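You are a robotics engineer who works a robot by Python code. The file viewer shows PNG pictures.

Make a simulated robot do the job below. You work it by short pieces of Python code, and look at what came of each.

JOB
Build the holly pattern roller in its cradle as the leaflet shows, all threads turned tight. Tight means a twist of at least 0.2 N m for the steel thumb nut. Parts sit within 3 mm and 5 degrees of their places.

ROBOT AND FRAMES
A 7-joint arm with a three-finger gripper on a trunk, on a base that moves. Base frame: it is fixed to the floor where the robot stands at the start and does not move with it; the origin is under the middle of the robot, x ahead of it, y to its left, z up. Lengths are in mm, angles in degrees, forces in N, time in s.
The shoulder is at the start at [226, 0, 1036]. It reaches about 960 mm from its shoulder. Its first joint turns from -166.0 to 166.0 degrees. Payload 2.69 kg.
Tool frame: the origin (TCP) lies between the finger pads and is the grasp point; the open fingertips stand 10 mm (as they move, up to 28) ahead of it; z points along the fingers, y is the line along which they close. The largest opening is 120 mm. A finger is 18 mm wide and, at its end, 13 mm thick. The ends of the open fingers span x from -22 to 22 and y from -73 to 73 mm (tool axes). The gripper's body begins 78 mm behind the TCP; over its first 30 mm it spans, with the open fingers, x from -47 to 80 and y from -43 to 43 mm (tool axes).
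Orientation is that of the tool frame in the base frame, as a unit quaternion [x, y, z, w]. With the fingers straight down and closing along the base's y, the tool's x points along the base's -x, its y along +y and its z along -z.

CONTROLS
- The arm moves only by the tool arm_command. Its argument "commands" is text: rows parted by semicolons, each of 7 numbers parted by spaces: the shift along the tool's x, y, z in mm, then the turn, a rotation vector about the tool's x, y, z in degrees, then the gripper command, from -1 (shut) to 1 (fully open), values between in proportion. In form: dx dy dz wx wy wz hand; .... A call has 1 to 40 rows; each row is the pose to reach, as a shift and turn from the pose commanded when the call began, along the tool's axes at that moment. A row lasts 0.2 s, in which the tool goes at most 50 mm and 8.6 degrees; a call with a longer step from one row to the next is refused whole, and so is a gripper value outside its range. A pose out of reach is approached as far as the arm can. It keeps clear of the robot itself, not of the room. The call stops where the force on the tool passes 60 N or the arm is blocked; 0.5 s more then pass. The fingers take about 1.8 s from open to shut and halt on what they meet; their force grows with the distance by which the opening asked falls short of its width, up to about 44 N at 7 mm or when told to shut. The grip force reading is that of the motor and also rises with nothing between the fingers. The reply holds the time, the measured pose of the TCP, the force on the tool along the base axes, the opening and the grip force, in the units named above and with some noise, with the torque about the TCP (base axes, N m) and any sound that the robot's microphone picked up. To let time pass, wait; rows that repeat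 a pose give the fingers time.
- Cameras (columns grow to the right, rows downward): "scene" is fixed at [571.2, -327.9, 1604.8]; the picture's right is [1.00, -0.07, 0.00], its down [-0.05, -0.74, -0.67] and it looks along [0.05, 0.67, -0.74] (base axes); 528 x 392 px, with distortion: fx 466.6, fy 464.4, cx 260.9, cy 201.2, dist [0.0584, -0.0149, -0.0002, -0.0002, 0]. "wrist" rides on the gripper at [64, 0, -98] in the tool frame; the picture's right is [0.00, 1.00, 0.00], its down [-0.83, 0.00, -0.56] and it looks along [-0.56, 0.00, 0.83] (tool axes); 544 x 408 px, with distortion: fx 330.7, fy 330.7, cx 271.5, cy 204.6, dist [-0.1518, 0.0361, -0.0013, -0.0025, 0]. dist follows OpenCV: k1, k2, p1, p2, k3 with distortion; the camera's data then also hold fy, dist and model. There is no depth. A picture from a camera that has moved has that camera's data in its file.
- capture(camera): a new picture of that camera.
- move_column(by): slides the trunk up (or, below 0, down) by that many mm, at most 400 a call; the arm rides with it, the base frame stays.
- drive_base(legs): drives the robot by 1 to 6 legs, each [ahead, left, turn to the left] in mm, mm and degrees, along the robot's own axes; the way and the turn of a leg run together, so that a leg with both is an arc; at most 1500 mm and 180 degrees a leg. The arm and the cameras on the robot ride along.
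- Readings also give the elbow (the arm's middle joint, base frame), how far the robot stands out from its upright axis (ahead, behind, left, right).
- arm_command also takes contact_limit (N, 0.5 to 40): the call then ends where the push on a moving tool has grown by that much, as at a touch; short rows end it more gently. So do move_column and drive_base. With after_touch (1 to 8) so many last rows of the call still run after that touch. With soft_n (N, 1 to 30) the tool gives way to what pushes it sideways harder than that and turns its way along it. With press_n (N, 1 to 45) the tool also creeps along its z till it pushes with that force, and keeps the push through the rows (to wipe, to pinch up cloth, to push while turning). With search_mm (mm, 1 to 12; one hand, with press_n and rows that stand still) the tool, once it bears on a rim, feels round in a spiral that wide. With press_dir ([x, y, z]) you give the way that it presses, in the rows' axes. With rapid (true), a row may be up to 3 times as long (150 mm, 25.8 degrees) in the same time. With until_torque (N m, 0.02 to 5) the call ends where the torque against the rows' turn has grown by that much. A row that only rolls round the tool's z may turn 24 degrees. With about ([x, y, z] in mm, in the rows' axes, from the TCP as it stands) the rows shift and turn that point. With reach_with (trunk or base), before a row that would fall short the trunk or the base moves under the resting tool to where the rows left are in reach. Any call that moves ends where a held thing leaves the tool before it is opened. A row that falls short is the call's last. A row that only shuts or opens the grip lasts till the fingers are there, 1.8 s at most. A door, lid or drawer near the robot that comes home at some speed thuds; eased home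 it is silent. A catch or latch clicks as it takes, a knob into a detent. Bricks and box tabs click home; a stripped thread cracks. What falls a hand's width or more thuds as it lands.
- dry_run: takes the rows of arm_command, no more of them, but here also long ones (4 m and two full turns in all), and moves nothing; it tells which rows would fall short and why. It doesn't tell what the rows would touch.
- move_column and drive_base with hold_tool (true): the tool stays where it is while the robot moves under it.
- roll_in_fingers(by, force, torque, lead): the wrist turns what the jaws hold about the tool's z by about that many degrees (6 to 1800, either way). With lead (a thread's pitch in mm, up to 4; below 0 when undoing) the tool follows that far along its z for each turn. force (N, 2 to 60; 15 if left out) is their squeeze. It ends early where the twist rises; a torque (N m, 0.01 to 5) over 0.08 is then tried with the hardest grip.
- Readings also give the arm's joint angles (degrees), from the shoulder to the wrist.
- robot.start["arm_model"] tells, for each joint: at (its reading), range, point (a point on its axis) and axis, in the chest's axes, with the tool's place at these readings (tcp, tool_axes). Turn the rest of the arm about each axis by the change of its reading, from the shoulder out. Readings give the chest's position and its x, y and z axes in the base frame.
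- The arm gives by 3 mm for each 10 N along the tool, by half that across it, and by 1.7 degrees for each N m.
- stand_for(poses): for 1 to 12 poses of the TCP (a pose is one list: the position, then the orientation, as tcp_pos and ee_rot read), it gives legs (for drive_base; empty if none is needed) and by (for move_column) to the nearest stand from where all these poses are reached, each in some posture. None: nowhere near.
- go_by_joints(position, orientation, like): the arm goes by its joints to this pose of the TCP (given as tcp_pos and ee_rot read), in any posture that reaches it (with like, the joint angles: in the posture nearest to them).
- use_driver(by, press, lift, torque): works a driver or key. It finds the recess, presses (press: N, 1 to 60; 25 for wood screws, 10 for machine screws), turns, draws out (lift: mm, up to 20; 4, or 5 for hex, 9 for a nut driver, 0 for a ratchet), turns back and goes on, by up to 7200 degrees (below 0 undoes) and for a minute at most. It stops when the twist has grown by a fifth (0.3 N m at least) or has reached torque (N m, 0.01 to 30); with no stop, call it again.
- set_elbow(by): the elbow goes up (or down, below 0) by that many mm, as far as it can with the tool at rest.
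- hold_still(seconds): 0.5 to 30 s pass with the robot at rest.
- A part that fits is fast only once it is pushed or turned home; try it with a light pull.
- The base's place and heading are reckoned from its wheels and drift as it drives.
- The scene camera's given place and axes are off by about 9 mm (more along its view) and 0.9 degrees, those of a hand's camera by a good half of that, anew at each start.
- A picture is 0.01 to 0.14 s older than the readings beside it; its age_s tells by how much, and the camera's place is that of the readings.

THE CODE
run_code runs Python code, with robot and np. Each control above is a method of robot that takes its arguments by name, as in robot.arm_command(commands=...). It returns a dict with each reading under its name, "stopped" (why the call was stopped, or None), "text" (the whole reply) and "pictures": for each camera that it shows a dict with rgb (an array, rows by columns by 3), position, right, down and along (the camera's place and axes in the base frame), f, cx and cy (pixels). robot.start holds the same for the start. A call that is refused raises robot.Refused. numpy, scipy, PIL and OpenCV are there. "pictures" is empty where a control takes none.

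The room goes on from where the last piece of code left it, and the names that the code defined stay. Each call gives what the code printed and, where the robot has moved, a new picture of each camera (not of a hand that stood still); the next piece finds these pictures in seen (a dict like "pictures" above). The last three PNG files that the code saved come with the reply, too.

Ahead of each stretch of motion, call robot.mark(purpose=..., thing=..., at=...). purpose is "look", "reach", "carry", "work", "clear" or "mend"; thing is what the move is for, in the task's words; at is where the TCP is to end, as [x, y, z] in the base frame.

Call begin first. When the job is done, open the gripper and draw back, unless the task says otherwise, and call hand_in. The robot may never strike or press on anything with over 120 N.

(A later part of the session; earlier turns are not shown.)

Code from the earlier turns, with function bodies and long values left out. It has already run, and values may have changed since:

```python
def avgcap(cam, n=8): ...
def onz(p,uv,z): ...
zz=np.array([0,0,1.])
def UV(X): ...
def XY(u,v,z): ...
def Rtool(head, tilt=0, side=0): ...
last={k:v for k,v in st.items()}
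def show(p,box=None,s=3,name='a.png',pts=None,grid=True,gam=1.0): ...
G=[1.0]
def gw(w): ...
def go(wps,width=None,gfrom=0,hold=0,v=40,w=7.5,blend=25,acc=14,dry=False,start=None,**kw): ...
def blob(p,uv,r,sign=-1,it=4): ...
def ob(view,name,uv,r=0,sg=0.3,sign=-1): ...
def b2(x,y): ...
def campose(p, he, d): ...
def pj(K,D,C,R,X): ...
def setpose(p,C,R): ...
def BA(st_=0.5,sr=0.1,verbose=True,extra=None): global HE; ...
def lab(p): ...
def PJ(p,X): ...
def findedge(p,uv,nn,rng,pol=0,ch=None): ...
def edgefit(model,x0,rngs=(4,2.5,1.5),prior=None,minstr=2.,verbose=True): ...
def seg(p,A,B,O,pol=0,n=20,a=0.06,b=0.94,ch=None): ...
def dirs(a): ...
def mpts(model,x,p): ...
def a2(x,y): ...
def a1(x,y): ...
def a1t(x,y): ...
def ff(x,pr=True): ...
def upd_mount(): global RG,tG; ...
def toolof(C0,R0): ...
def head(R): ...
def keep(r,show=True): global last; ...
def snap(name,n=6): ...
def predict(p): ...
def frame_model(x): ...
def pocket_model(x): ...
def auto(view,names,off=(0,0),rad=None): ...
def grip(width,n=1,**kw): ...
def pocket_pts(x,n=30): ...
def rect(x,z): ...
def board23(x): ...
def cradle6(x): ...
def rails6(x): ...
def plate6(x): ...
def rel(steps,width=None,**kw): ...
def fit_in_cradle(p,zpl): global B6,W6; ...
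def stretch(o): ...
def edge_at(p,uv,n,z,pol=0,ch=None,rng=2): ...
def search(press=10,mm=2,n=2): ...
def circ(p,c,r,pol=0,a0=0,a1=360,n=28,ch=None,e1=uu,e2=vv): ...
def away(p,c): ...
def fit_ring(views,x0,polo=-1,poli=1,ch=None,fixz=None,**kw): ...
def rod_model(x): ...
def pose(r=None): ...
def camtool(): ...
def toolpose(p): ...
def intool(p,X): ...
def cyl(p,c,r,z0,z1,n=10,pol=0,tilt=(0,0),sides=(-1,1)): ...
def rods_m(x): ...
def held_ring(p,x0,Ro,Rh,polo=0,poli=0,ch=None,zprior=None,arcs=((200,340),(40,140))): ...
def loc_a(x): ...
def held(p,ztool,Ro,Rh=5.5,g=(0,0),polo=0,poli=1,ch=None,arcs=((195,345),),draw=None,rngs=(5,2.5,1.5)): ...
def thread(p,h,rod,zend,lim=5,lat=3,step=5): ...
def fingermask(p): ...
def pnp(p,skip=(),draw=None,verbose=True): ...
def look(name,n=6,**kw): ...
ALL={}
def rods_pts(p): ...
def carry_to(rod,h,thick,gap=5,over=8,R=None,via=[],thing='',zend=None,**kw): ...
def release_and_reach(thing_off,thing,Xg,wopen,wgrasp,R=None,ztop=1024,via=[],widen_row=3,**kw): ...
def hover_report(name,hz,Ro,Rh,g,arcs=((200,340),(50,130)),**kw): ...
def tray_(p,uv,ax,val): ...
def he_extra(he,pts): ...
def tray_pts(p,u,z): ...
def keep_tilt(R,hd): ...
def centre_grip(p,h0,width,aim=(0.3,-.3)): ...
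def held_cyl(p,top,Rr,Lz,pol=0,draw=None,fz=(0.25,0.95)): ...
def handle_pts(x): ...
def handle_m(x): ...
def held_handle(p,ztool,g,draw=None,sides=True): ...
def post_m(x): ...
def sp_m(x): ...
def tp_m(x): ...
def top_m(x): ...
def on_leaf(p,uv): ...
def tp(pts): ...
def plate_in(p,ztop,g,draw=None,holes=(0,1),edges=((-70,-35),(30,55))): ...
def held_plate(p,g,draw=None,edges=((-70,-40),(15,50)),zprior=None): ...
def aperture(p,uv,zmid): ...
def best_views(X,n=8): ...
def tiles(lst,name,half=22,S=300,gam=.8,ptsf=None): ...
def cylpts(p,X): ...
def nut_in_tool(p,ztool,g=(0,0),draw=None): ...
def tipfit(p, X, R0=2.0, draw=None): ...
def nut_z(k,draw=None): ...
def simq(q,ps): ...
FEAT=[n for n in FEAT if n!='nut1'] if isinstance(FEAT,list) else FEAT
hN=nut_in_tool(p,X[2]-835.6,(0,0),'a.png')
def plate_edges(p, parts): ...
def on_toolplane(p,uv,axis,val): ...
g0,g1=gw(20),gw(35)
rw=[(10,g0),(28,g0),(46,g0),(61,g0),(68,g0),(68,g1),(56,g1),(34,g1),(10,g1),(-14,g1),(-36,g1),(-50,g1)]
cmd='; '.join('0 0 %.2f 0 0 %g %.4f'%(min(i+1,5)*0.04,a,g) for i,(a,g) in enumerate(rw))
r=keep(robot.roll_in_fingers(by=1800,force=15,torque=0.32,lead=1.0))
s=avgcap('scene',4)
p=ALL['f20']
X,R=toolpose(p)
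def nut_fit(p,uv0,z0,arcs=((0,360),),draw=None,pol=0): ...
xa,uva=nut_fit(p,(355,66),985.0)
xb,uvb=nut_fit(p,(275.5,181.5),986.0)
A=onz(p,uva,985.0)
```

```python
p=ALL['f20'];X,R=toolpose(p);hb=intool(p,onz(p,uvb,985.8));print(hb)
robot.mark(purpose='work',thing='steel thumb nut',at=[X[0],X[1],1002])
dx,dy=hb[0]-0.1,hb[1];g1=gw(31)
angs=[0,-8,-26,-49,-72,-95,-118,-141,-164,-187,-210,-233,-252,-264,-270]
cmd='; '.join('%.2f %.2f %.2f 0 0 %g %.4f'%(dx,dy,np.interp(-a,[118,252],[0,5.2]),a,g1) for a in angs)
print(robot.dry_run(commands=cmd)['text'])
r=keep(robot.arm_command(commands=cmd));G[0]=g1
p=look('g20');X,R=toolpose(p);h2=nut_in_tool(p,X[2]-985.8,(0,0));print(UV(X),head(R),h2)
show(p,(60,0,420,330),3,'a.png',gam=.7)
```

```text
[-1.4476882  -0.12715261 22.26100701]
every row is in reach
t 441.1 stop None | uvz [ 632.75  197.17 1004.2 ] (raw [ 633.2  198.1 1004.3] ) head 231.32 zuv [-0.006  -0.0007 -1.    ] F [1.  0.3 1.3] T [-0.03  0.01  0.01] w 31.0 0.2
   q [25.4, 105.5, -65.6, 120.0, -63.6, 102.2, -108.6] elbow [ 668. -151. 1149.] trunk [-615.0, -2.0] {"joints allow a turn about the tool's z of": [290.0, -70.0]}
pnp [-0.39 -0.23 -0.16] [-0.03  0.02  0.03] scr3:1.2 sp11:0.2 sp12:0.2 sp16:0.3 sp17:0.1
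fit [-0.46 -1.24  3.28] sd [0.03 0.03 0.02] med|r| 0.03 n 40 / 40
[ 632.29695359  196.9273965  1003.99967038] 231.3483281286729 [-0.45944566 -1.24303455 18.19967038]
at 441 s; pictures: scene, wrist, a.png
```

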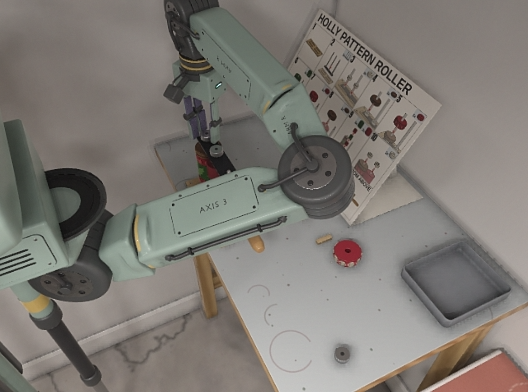

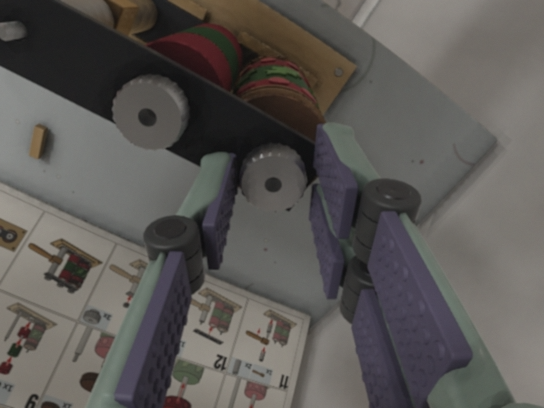

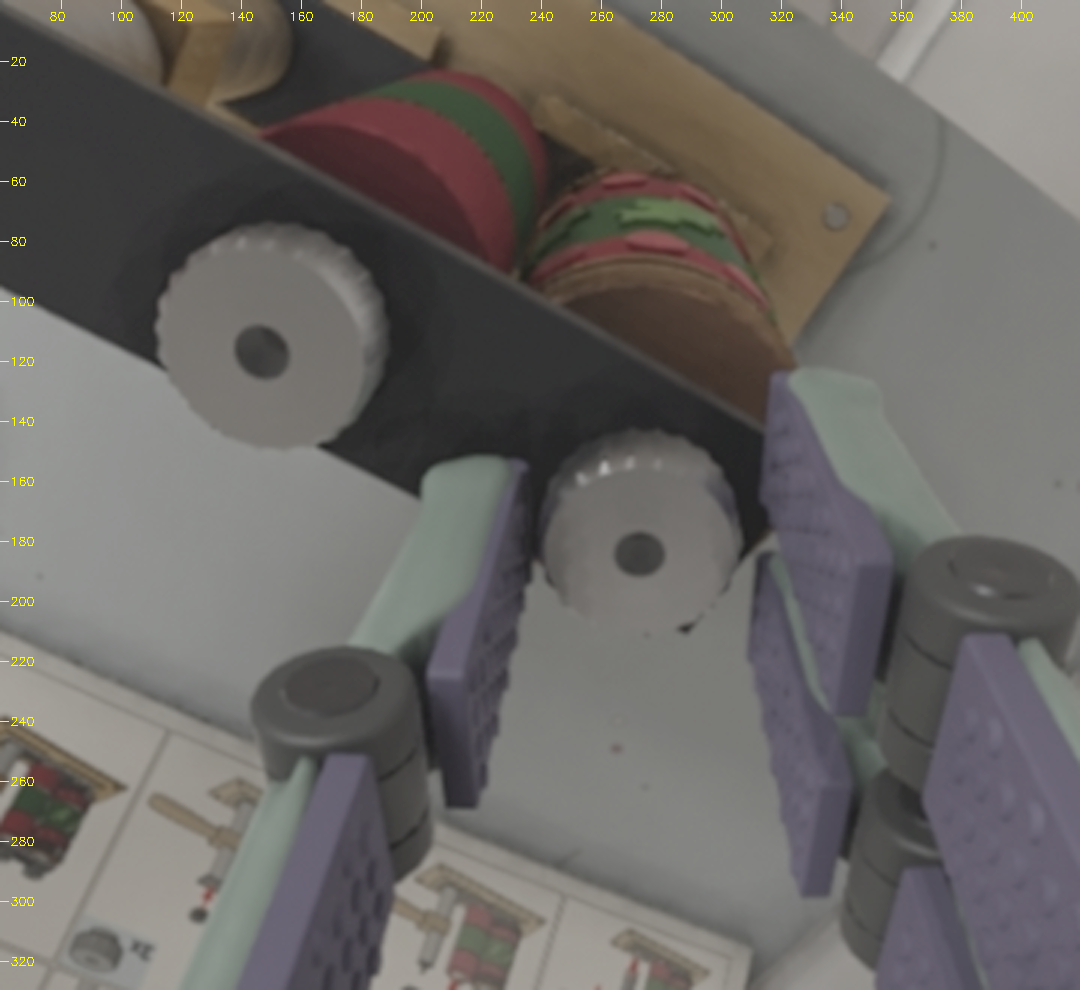

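```python
r=keep(robot.arm_command(commands='-0.3 -0.9 1.2 0 0 0 %.4f'%gw(23)));G[0]=gw(23)
r=keep(robot.roll_in_fingers(by=150,force=15,torque=0.32,lead=1.0));print(r['text'])
G[0]=gw(r['grip_width'])
p=look('h20');X,R=toolpose(p);h2=nut_in_tool(p,X[2]-985.4,(0,0));print(UV(X),head(R),h2)
show(p,(60,0,420,330),3,'a.png',gam=.7)
```

```text
t 441.9 stop None | uvz [ 633.88  196.85 1002.81] (raw [ 634.1  196.6 1002.9] ) head 231.23 zuv [-0.0051 -0.     -1.    ] F [-0.2 -0.5  0.3] T [-0.04 -0.03 -0.01] w 25.0 8.1
   q [25.5, 105.4, -65.7, 120.1, -63.7, 102.2, -108.7] elbow [ 666. -151. 1149.] trunk [-615.0, -2.0] {"joints allow a turn about the tool's z of": [290.0, -70.0]}
t 449.1 stop None | uvz [ 632.63  196.21 1002.1 ] (raw [ 633.3  196.2 1002.3] ) head 81.28 zuv [-0.0043 -0.0014 -1.    ] F [-0.  -0.   0.2] T [ 0.01  0.02 -0.02] w 37.9 0.1
   q [33.0, 123.8, -73.8, 120.3, -52.9, 85.4, 31.2] elbow [ 608. -165. 1248.] trunk [-615.0, -2.0] {'fingers rolled': 150.0, 'strokes': 2}
time: 449.1
tcp_pos: [513.7, 419.2, 1002.3]
ee_rot: [0.759, 0.652, -0.003, 0.0]
wrist_force: [-0.1, 0.7, 1.3]
mean force: [-0.03, -0.05, 0.16]
ft_torque: [0.0, 0.02, -0.02]
grip_width: 37.9
grasp_force: 0.1
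joint angles: [33.0, 123.8, -73.8, 120.3, -52.9, 85.4, 31.2]
elbow: [625.5, 74.9, 1248.3]
trunk travel left (down, up): [-615.0, -2.0]
robot x, y, heading: [122.5, 14.6, 21.9]
stands out: [580.0, 306.0, 310.0, 306.0]
chest position: [238.5, 62.8, 1037.1]
chest axes: [[0.9288, 0.3707, 0.0], [-0.3707, 0.9288, 0.0], [0.0, 0.0, 1.0]]
fingers rolled: 150.0
strokes: 2
pnp [ 0.56 -0.03  0.31] [ 0.   -0.05  0.01] scr3:0.7 scr4:0.5 sp5:0.2 sp11:0.1 sp12:0.1 redstar:0.4 sp16:0.2
fit [-0.11 -0.12  3.26] sd [0.03 0.03 0.02] med|r| 0.04 n 40 / 40
[ 633.26499494  196.1420678  1002.39888239] 81.28825347096831 [-0.11207219 -0.12378849 16.99888239]
at 449 s; pictures: scene, wrist, a.png
```

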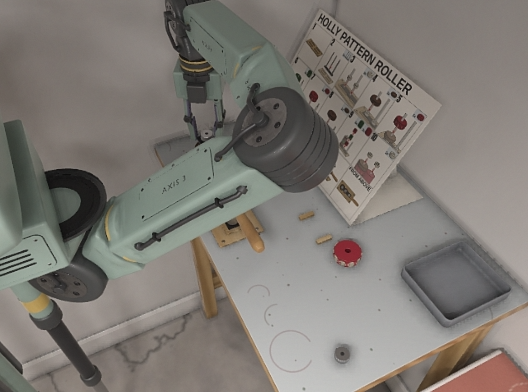

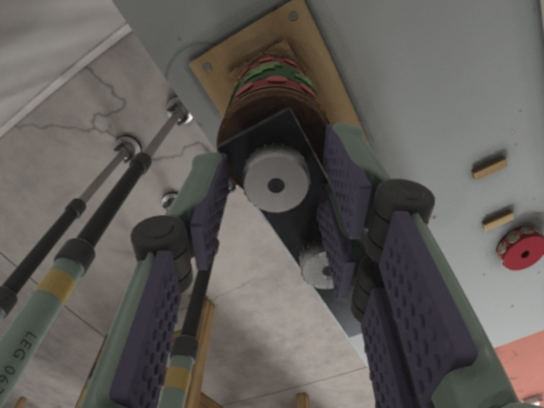

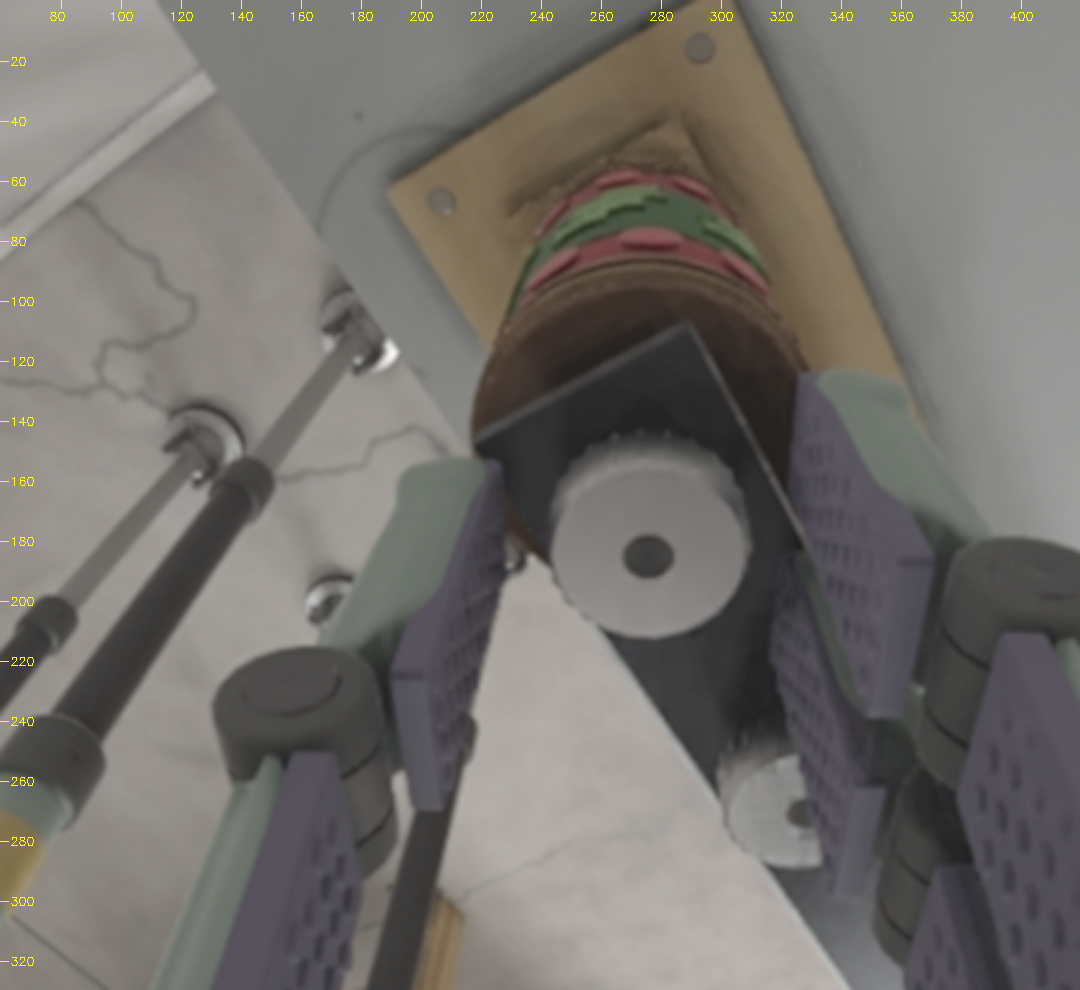

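```python
def back_turn(total,w=32,dz=0):
    n=int(np.ceil(total/23))+1;sp=np.ones(n);sp[0]=.45;sp[-1]=.55;a=np.cumsum(sp)/sp.sum()*total
    cmd='; '.join('0 0 %.2f 0 0 %.1f %.4f'%(dz*x/total,-x,gw(w)) for x in a)
    r=keep(robot.arm_command(commands=cmd));G[0]=gw(w);return r
r=back_turn(155)
r=keep(robot.roll_in_fingers(by=160,force=15,torque=0.32,lead=1.0));print(r['text'])
G[0]=gw(r['grip_width'])
p=look('i20');X,R=toolpose(p);h2=nut_in_tool(p,X[2]-985.0,(0,0));print(UV(X),head(R),h2)
show(p,(60,0,420,330),3,'a.png',gam=.7)
```

```text
t 451.3 stop None | uvz [ 632.52  197.26 1001.54] (raw [ 632.9  196.8 1001.6] ) head 236.06 zuv [-0.0053  0.0024 -1.    ] F [-0.4 -0.4 -1.3] T [-0.01 -0.02  0.  ] w 32.0 0.0
   q [25.9, 106.1, -66.2, 120.5, -63.3, 101.1, -113.6] elbow [ 666. -153. 1153.] trunk [-615.0, -2.0] {"joints allow a turn about the tool's z of": [290.0, -60.0]}
t 466.1 stop the twist at the wrist rose to the torque asked for | uvz [ 632.99  196.57 1005.67] (raw [ 633.4  196.9 1005.8] ) head 160.65 zuv [-0.0036 -0.0004 -1.    ] F [ 0.2  0.1 -0. ] T [-0.01 -0.04 -0.01] w 37.6 0.1
   q [28.0, 111.2, -68.2, 120.2, -60.4, 96.8, -40.8] elbow [ 652. -160. 1182.] trunk [-616.0, -3.0] {'fingers rolled': 111.0, 'strokes': 3}
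time: 466.1
tcp_pos: [513.5, 419.8, 1005.8]
ee_rot: [0.168, 0.986, -0.001, -0.001]
wrist_force: [-0.5, -0.7, -0.3]
mean force: [0.13, 0.14, -0.02]
ft_torque: [0.0, -0.04, -0.01]
grip_width: 37.6
grasp_force: 0.1
joint angles: [28.0, 111.2, -68.2, 120.2, -60.4, 96.8, -40.8]
elbow: [664.5, 95.6, 1181.5]
trunk travel left (down, up): [-616.0, -3.0]
robot x, y, heading: [122.5, 14.6, 21.9]
stands out: [606.0, 306.0, 306.0, 306.0]
chest position: [238.9, 63.3, 1038.0]
chest axes: [[0.9288, 0.3707, 0.0], [-0.3707, 0.9288, 0.0], [0.0, 0.0, 1.0]]
fingers rolled: 111.0
strokes: 3
stopped: the twist at the wrist rose to the torque asked for
pnp [-0.68  0.38 -0.19] [0.01 0.06 0.02] scr1:1.1 scr3:0.5 scr4:0.6 sp2:0.0 sp4:0.0 sp7:0.9 sp9:0.8 sp10:0.1 sp11:0.3 sp12:0.1 sp13:0.1 redstar:0.6 nut3:0.5 sp14:0.2 sp15:0.1 sp17:0.2
fit [-1.13 -0.12  3.28] sd [0.03 0.03 0.02] med|r| 0.04 n 40 / 40
[ 632.23825153  197.02044794 1005.41757796] 160.6660088875138 [-1.12776502 -0.118398   20.41757796]
at 466 s; pictures: scene, wrist, a.png
```

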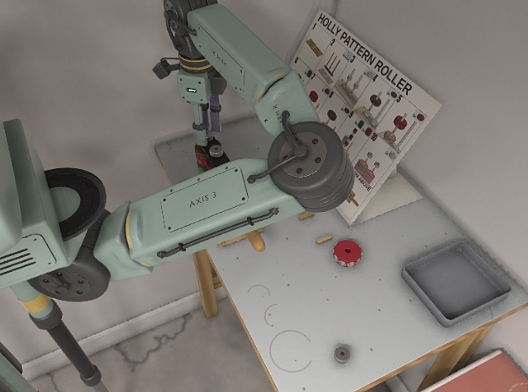

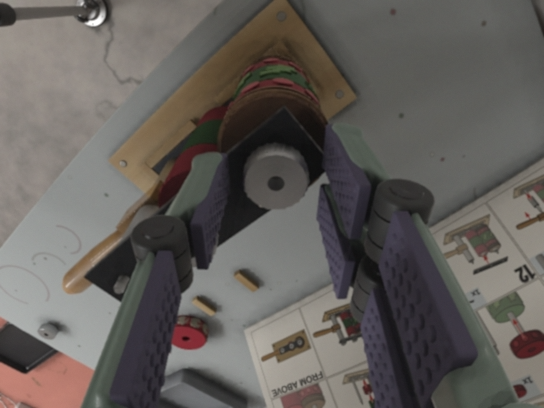

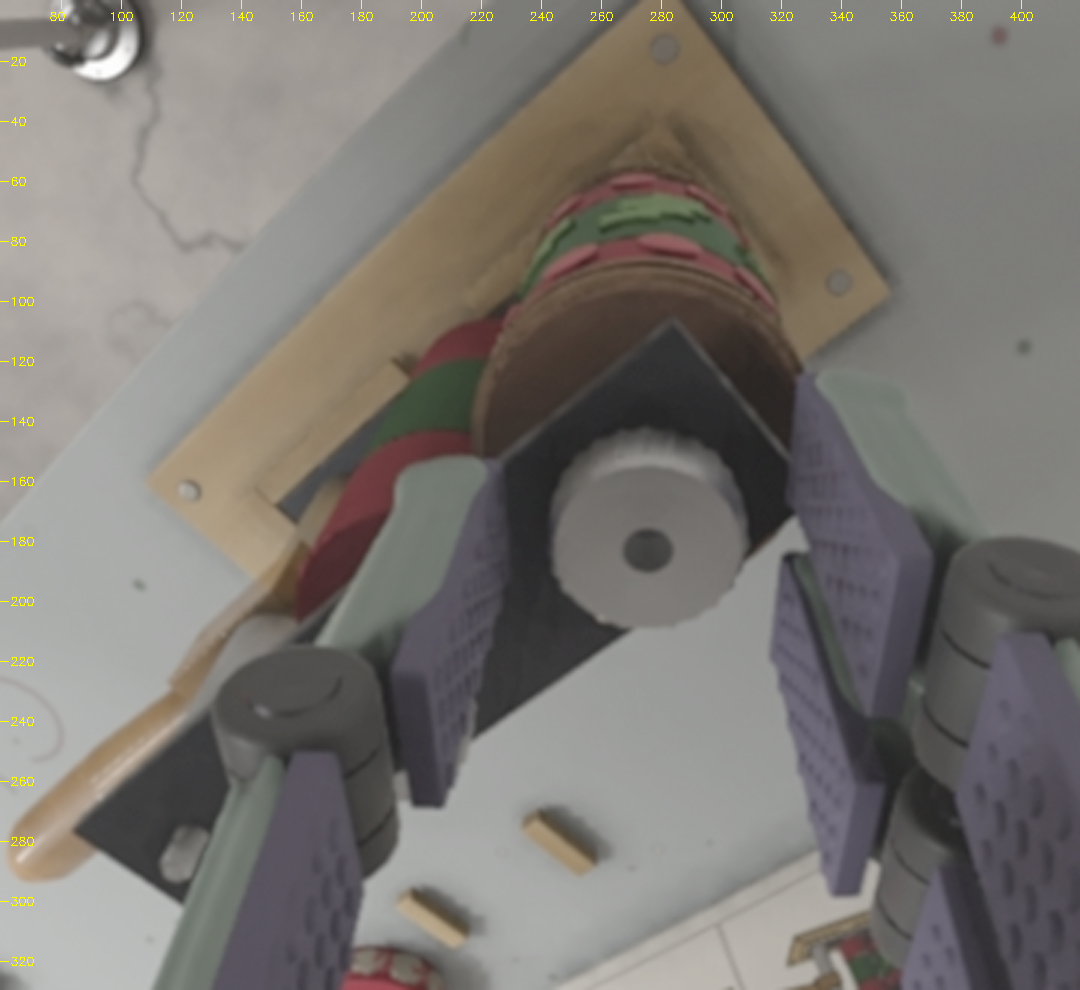

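```python
FEAT=[n for n in FEAT if n!='nut3']
R160=Rtool(160.6);X,R0=pose();Xg=XY(673.3,-269.6,852)
wps=[(np.r_[X[:2],1037],R0),(XY(650,20,1028),R160),(XY(673.3,-269.6,925),R160),(Xg,R160)]
ps=go(wps,width=44,gfrom=3,v=46,acc=12,blend=30,dry=True)
o=simq(last['joint angles'],ps)
for (q,pts),(P,R) in zip(o,ps): print(UV(P).round(1),q.round(0),'elbow',UV(pts[3]).round(0))
```

```text
16 every row is in reach
[ 633.1  195.9 1016.7] [ 28. 112. -67. 119. -59.  98. -41.] elbow [ 649. -159. 1184.]
[ 633.8  188.5 1032.3] [ 29. 113. -65. 118. -58. 100. -42.] elbow [ 645. -164. 1188.]
[ 636.7  157.8 1035. ] [ 34. 111. -62. 120. -57. 101. -44.] elbow [ 635. -193. 1180.]
[ 641.   113.1 1032.7] [ 41. 108. -59. 123. -57. 104. -48.] elbow [ 617. -232. 1164.]
[ 645.3   68.4 1030.5] [ 48. 105. -57. 125. -58. 107. -52.] elbow [ 595. -269. 1145.]
[ 649.6   24.  1027. ] [ 54. 101. -55. 127. -59. 110. -57.] elbow [ 570. -301. 1124.]
[ 653.1  -18.7 1014.2] [ 61.  97. -55. 129. -61. 112. -63.] elbow [ 543. -328. 1098.]
[656.5 -60.9 999.2] [ 66.  92. -55. 129. -64. 115. -69.] elbow [ 514. -350. 1071.]
[ 659.9 -103.2  984.2] [ 73.  90. -57. 129. -67. 115. -77.] elbow [ 477. -369. 1055.]
[ 663.3 -145.4  969.2] [ 79.  88. -59. 128. -71. 115. -86.] elbow [ 442. -381. 1042.]
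[ 666.7 -187.6  954.2] [ 84.  86. -62. 126. -75. 115. -94.] elbow [ 412. -388. 1029.]
[ 670.1 -229.8  939.1] [  88.   85.  -64.  123.  -80.  115. -103.] elbow [ 387. -391. 1017.]
[ 672.9 -265.1  919.2] [  91.   83.  -66.  120.  -84.  114. -110.] elbow [ 370. -392. 1003.]
[ 673.3 -269.6  887.2] [  92.   80.  -70.  121.  -88.  112. -111.] elbow [ 362. -390.  984.]
[ 673.3 -269.6  863.7] [  93.   78.  -73.  122.  -91.  111. -112.] elbow [ 357. -388.  971.]
[ 673.3 -269.6  852. ] [  94.   77.  -74.  122.  -93.  110. -112.] elbow [ 354. -387.  964.]
at 466 s; pictures: scene, wrist
```

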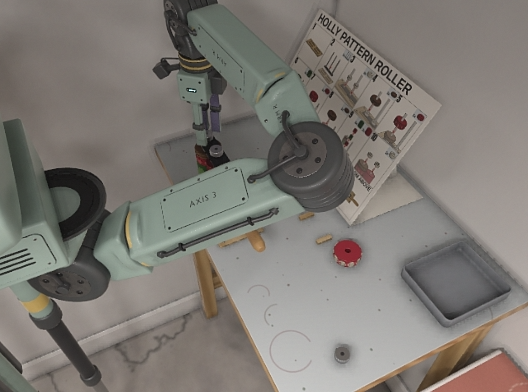

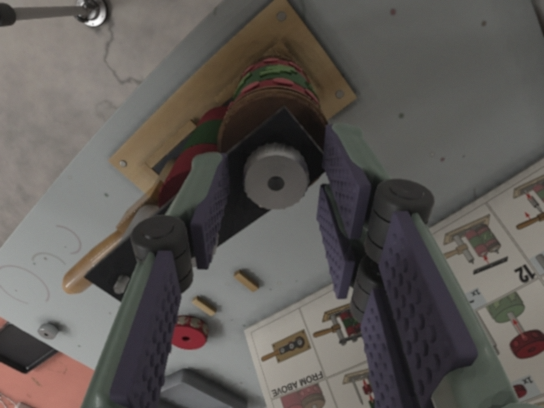

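```python
X,R0=pose()
robot.mark(purpose='reach',thing='steel thumb nut',at=Xg.tolist())
r=go(wps,width=44,gfrom=3,v=46,acc=12,blend=30)
N3=XY(673.2,-270.9,835.6)
p=look('a21');X,R=toolpose(p);g=intool(p,N3);print(UV(X),g)
c,_=blob(p,PJ(p,N3[None])[0],10,it=10);g=intool(p,onz(p,c,835.6))
h0=nut_in_tool(p,g[2],g[:2],'a.png');print(h0,UV(X+R@h0))
```

```text
t 470.5 stop None | uvz [ 672.46 -269.36  851.21] (raw [ 672.4 -269.8  851.3] ) head 160.66 zuv [-0.003   0.0025 -1.    ] F [-0.6 -0.9 -0.1] T [-0.01  0.03 -0.01] w 43.6 0.1
   q [97.0, 92.9, -83.8, 122.3, -84.0, 93.8, -113.2] elbow [ 332. -392. 1062.] trunk [-616.0, -3.0] {"joints allow a turn about the tool's z of": [280.0, -60.0]}
pnp [ 0.07 -0.74  0.15] [-0.01 -0.02 -0.03] sp8:0.2
[ 672.51985682 -270.15832322  851.37922576] [-1.05683421 -0.10307497 15.77558626]
fit [-0.62  0.94  3.28] sd [0.03 0.03 0.02] med|r| 0.04 n 40 / 40
[-0.62208234  0.93696912 15.77685073] [ 673.56118045 -269.83217456  835.60002462]
at 471 s; pictures: scene, wrist, a.png
```

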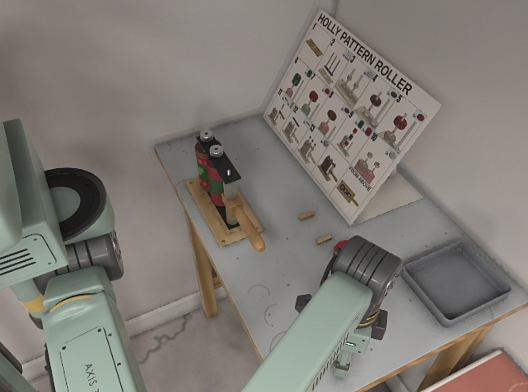

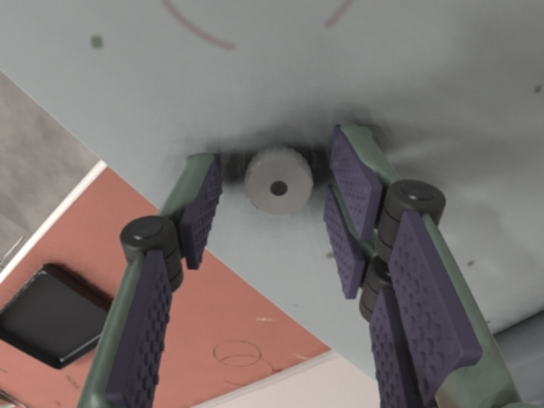

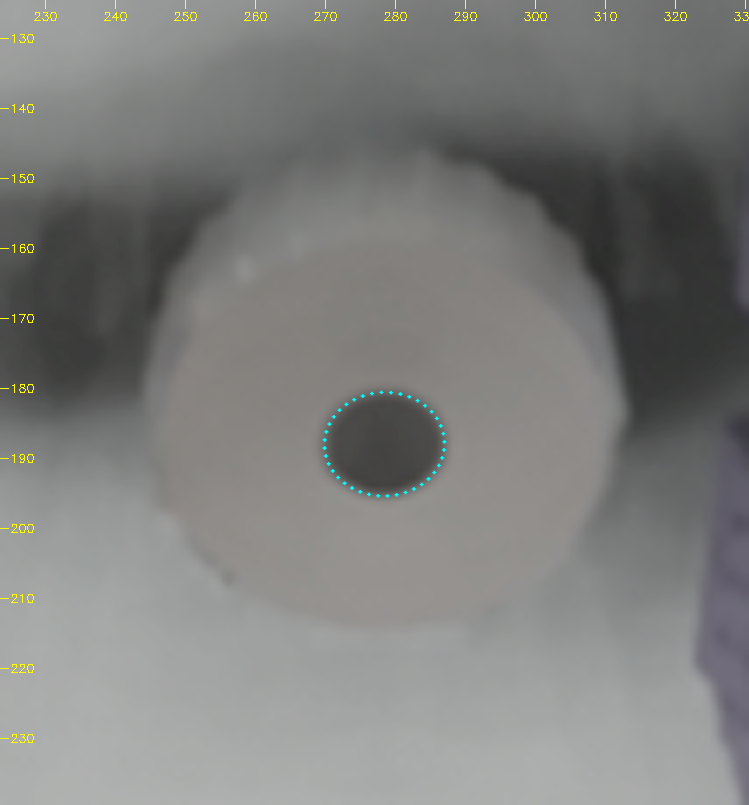

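```python
r=grip(20)
p=look('b21');X,R=toolpose(p);print(UV(X));hN=nut_in_tool(p,X[2]-835.6,(0,0));print(hN)
s=avgcap('scene',10);show(s,(165,115,290,262),7,'a.png',gam=.8);show(s,(255,0,450,230),5,'b.png',gam=.8)
T3n=XY(631.3,83.0,977.4);Xh=T3n+zz*20.5-R160@hN
X,R0=pose()
via=[(XY(673,-269.6,915),R160),(XY(642,-20,1023),R160)]
ps=go(via+[(np.r_[Xh[:2],Xh[2]+9],R160),(Xh,R160)],v=44,acc=12,blend=26,dry=True)
for P,R in ps: print(UV(P).round(1),round(head(R),1))
```

```text
t 471.7 stop None | uvz [ 672.34 -269.01  851.41] (raw [ 672.2 -269.4  851.5] ) head 160.66 zuv [-0.003   0.0023 -1.    ] F [-0.2 -0.   0.1] T [0.03 0.01 0.02] w 25.7 25.2
   q [97.0, 93.0, -83.8, 122.4, -84.0, 93.8, -113.2] elbow [ 337. -389. 1061.] trunk [-616.0, -3.0] {"joints allow a turn about the tool's z of": [280.0, -60.0]}
no features
[ 672.33921106 -269.01006226  851.41486452]
fit [-0.8  -0.06  3.28] sd [0.03 0.03 0.02] med|r| 0.04 n 40 / 40
[-0.80145635 -0.05540737 15.81486452]
13 every row is in reach
[ 672.5 -269.1  863.4] 160.6
[ 672.7 -269.3  887.2] 160.6
[ 671.8 -260.2  917. ] 160.6
[ 667.1 -222.2  935.5] 160.6
[ 662.1 -182.2  952.8] 160.6
[ 657.2 -142.2  970.1] 160.6
[ 652.2 -102.2  987.4] 160.6
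[ 647.2  -62.2 1004.7] 160.6
[ 642.3  -21.9 1020.4] 160.6
[ 637.5   21.2 1022.9] 160.6
[ 633.7   56.8 1022.7] 160.6
[ 631.4   77.1 1019.2] 160.6
[ 630.7   83.6 1013.7] 160.6
at 472 s; pictures: scene, wrist, a.png, b.png
```

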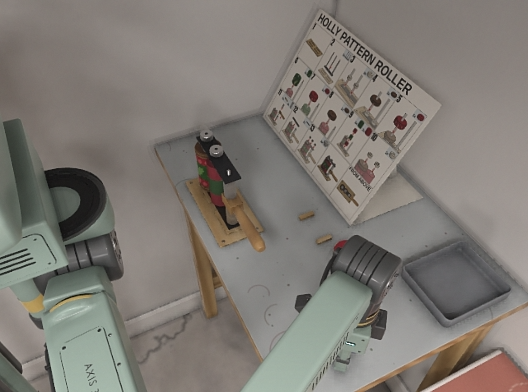

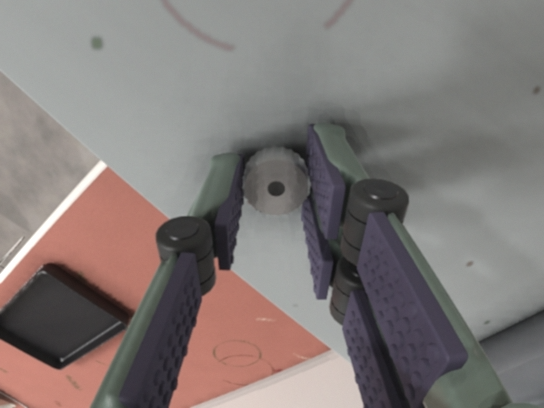

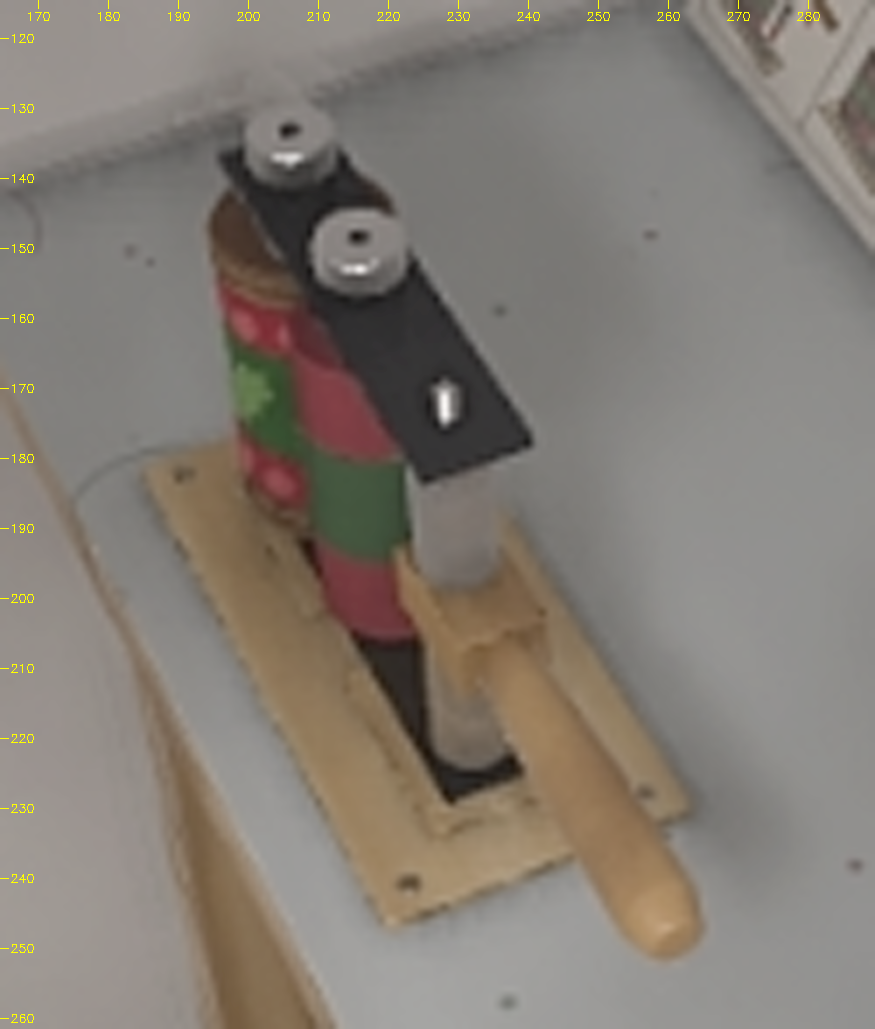

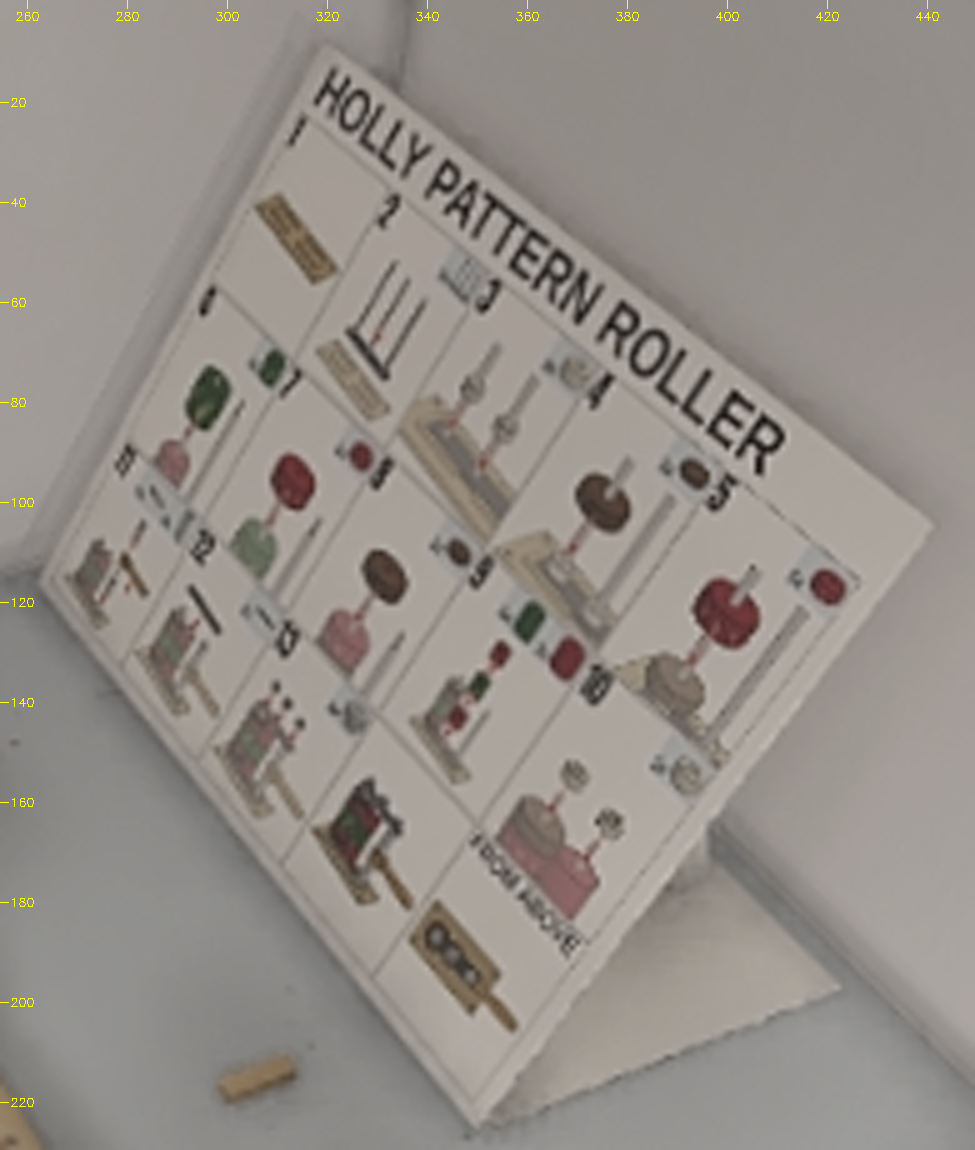

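```python
r=carry_to(T3n,hN,16,gap=4.5,over=9,R=R160,via=via,thing='steel thumb nut',zend=1005.5,v=44)
p=look('c21');X,R=toolpose(p);h=nut_in_tool(p,hN[2],hN[:2]);print('hole',UV(X+R@h),'tool',UV(X),head(R))
show(p,(150,0,480,300),3,'a.png',gam=.65,pts=PJ(p,np.array([T3n,XY(632.08,143.7,985),XY(633.1,196.1,985),XY(648,64.3,968.9),XY(614,64.7,968.9)])))
```

```text
t 474.7 stop None | uvz [ 631.92   83.92 1013.02] (raw [ 631.7   83.5 1013.2] ) head 160.68 zuv [-0.0001 -0.     -1.    ] F [-0.1  0.4  0.2] T [ 0.07 -0.02 -0.01] w 25.7 25.8
   q [50.8, 111.4, -61.2, 129.0, -55.3, 96.9, -53.0] elbow [ 574. -268. 1186.] trunk [-616.0, -3.0] {"joints allow a turn about the tool's z of": [230.0, -130.0]}
pnp [-0.57 -0.13  0.16] [-0.01  0.   -0.02] scr1:0.7 scr2:1.3 sp1:0.1 sp2:0.3 sp3:1.3 sp6:1.4 sp8:0.2 sp10:0.0 redstar:0.5
fit [-0.84 -0.05  3.27] sd [0.03 0.03 0.02] med|r| 0.05 n 40 / 40
hole [631.91744224  83.17686303 997.36442044] tool [ 631.3255771    83.77152331 1013.17939205] 160.6601517791333
at 475 s; pictures: scene, wrist, a.png
```

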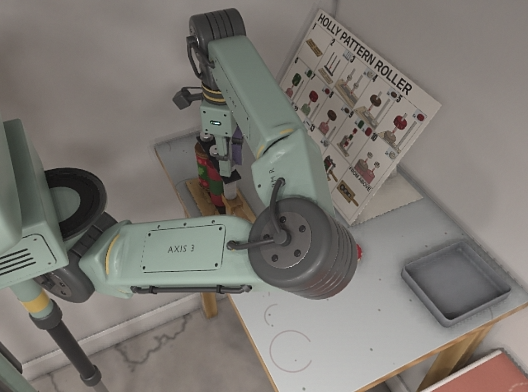

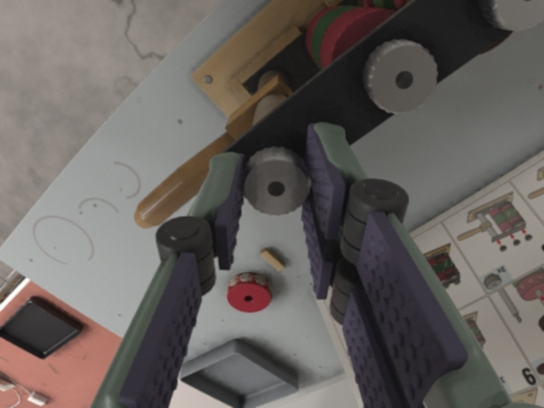

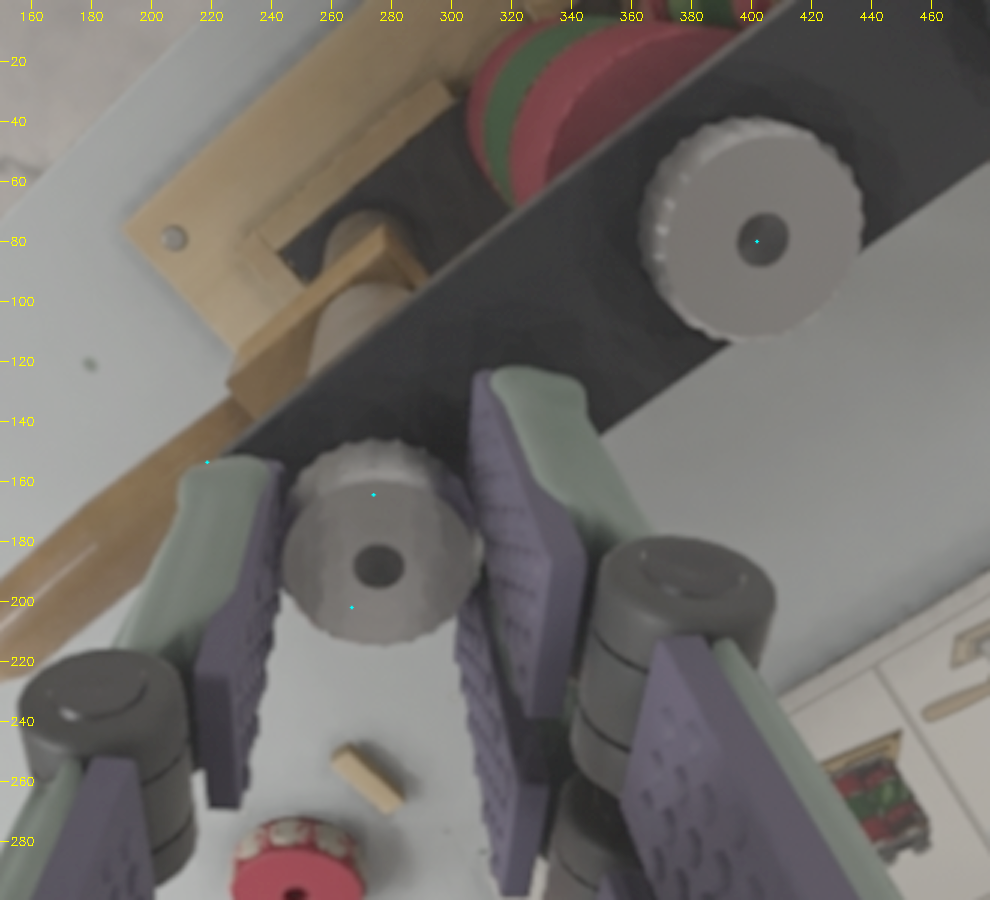

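```python
p=ALL['c21']
xa,uva=nut_fit(p,(404,79),985.0)
xp,mp=plate_edges(p,[('L',45,140),('R',30,55),('R',92,106)])
a=np.radians(xp[2]);ex=np.array([np.cos(a),np.sin(a),0]);ey=np.array([np.sin(a),-np.cos(a),0])
A=XY(xa[0],xa[1],977.4);print('nut A off the plate axis',(A-XY(xp[0],xp[1],977.4))@ey)
P3=A-60.6*ex;print(UV(P3))
# earlier direct views of the post tip relative to rod 2
for k,uv in [('e19',(273.8,279.2)),('d19',(272.7,276.2))]:
    q=ALL[k];x_,_=nut_fit(q,(276,186.5),{'e19':987.0,'d19':989.1}[k]);print(k,UV(onz(q,uv,977.4)).round(2),x_.round(2))
show(ALL['e19'],(255,250,295,300),14,'a.png',gam=.7,pts=[(273.8,279.2)])
```

```text
fit [632.43 144.39   3.31] sd [0.03 0.03 0.02] med|r| 0.03 n 40 / 40
fit [633.88 285.67 111.29] sd [ 0.66 10.68  0.33] med|r| 0.08 n 16 / 60
nut A off the plate axis 0.30010017301528263
[631.6733373   83.79456603 977.4       ]
fit [631.93 143.87   3.26] sd [0.03 0.03 0.02] med|r| 0.03 n 40 / 40
e19 [630.89  83.52 977.4 ] [631.93 143.87   3.26]
fit [632.3  143.41   3.28] sd [0.03 0.03 0.02] med|r| 0.05 n 40 / 40
d19 [631.47  83.74 977.4 ] [632.3  143.41   3.28]
at 475 s; pictures: a.png
```

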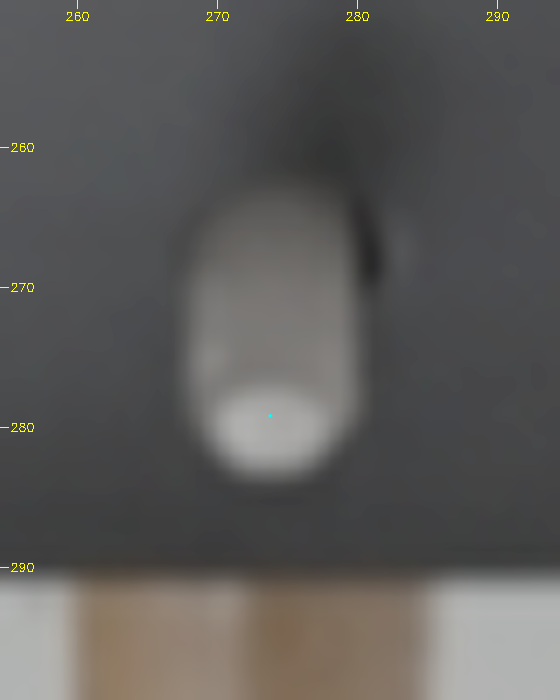

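```python
p=ALL['c21'];X,R=toolpose(p);d=UV(XY(631.5,83.6,977.4)-(X+R@h))[:2];print(d)
r=rel([(d[0],d[1],z) for z in (-1.5,-3,-4.5,-6,-7.5,-9,-10.5,-12)],contact_limit=4)
p=look('d21');X,R=toolpose(p);h2=nut_in_tool(p,hN[2],hN[:2]);print('hole',UV(X+R@h2),'tool',UV(X),head(R),'nut bottom',X[2]-16-hN[2])
xa,uva=nut_fit(p,PJ(p,XY(632.4,144.3,985)[None])[0],985.0)
show(p,(150,0,480,300),3,'a.png',gam=.65)
```

```text
[-0.41744224  0.42313697]
t 476.8 stop stopped in row 8: the force on the tool changed by as much as was asked; the commanded pose now lies on the row's line, as far along as the tool got | uvz [ 631.24   84.31 1005.47] (raw [ 630.4   84.7 1006.5] ) head 160.66 zuv [ 0.0001 -0.0004 -1.    ] F [-0.1  0.1 -2.4] T [0.02 0.02 0.01] w 25.7 25.0
   q [50.7, 110.9, -62.1, 129.8, -56.1, 96.2, -52.7] elbow [ 575. -270. 1181.] trunk [-616.0, -2.0] {"joints allow a turn about the tool's z of": [230.0, -130.0], 'stopped in row 8': "the force on the tool changed by as much as was asked; the commanded pose now lies on the row's line, as far along as the tool got"}
pnp [-0.45 -0.11 -0.43] [-0.02  0.03  0.04] scr1:0.8 sp1:0.2 sp2:0.1 sp5:1.4 sp8:0.2 sp10:0.1 sp12:0.4 sp13:0.8 redstar:0.6
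fit [-0.84 -0.01  3.27] sd [0.03 0.03 0.02] med|r| 0.04 n 40 / 40
hole [631.37925698  83.63587868 989.2054305 ] tool [ 630.76522297   84.20880154 1005.02020264] 160.69917787485886 nut bottom 973.2053381185334
fit [632.28 143.74   3.3 ] sd [0.03 0.02 0.02] med|r| 0.05 n 40 / 40
at 477 s; pictures: scene, wrist, a.png
```

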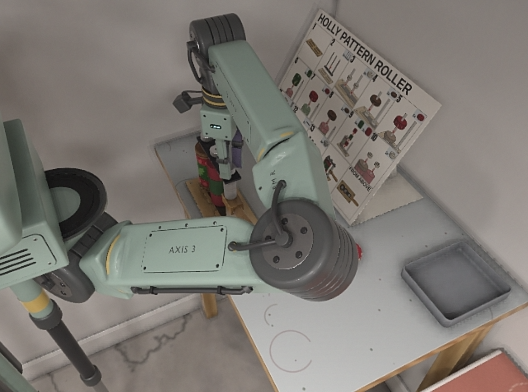

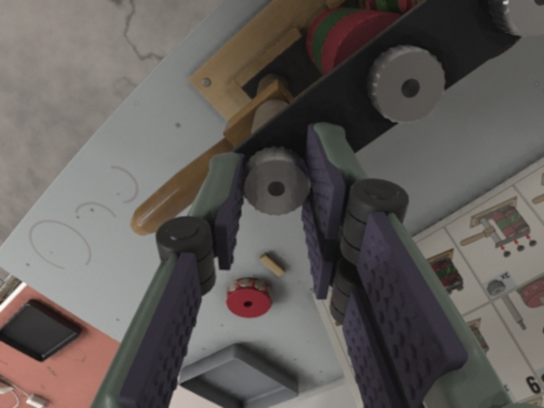

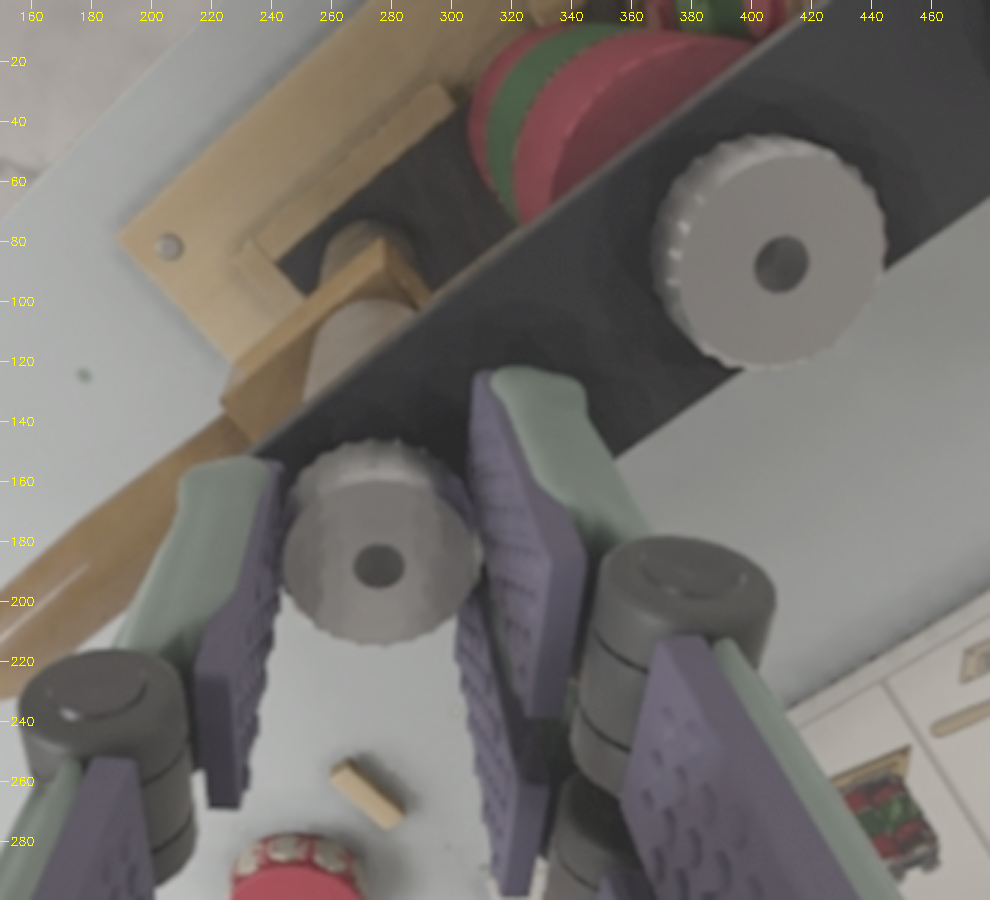

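```python
X,R=pose()
robot.mark(purpose='work',thing='steel thumb nut',at=[X[0],X[1],1001.2])
r=keep(robot.roll_in_fingers(by=1800,force=15,torque=0.32,lead=1.0));print(r['text'])
G[0]=gw(r['grip_width'])
p=look('e21');X,R=toolpose(p);zt=989.1-r['fingers rolled']/360;h2=nut_in_tool(p,X[2]-zt,(0,0));print(UV(X),head(R),h2,UV(X+R@h2))
show(p,(60,0,480,330),2,'a.png',gam=.7)
```

```text
t 514.8 stop the grip shut on nothing | uvz [ 630.17   84.9  1015.24] (raw [ 629.9   85.  1015.5] ) head 63.60 zuv [-0.0056  0.0029 -1.    ] F [-0.1  0.1 -0.1] T [-0.02 -0.02 -0.03] w 0.0 35.7
   q [48.5, 107.8, -59.7, 128.7, -56.4, 100.5, 46.4] elbow [ 588. -266. 1165.] trunk [-616.0, -3.0] {'fingers rolled': 323.0, 'strokes': 4}
time: 514.8
tcp_pos: [552.2, 314.8, 1015.5]
ee_rot: [0.85, 0.527, -0.003, -0.002]
wrist_force: [-0.5, 0.2, 0.2]
mean force: [-0.11, 0.08, -0.06]
ft_torque: [-0.01, -0.03, -0.03]
grip_width: 0.0
grasp_force: 35.7
joint angles: [48.5, 107.8, -59.7, 128.7, -56.4, 100.5, 46.4]
elbow: [645.4, -26.5, 1165.1]
trunk travel left (down, up): [-616.0, -3.0]
robot x, y, heading: [122.5, 14.6, 21.9]
stands out: [585.0, 306.0, 306.0, 306.0]
chest position: [238.9, 63.3, 1038.0]
chest axes: [[0.9288, 0.3707, 0.0], [-0.3707, 0.9288, 0.0], [0.0, 0.0, 1.0]]
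fingers rolled: 323.0
strokes: 4
stopped: the grip shut on nothing
pnp [ 0.64 -0.96  0.42] [-0.04 -0.07  0.02] scr2:0.4 sp1:0.2 sp3:0.3 sp4:0.1 sp5:0.1 sp6:0.1 sp7:0.1
fit [-0.42  3.1   5.22] sd [0.17 0.07 0.08] med|r| 0.18 n 11 / 40
[ 630.90702703   83.81139054 1015.67385994] 63.62446891716291 [-0.42477341  3.09519174 27.47108217] [632.51318087  81.26511528 988.19008743]
at 515 s; pictures: scene, wrist, a.png
```

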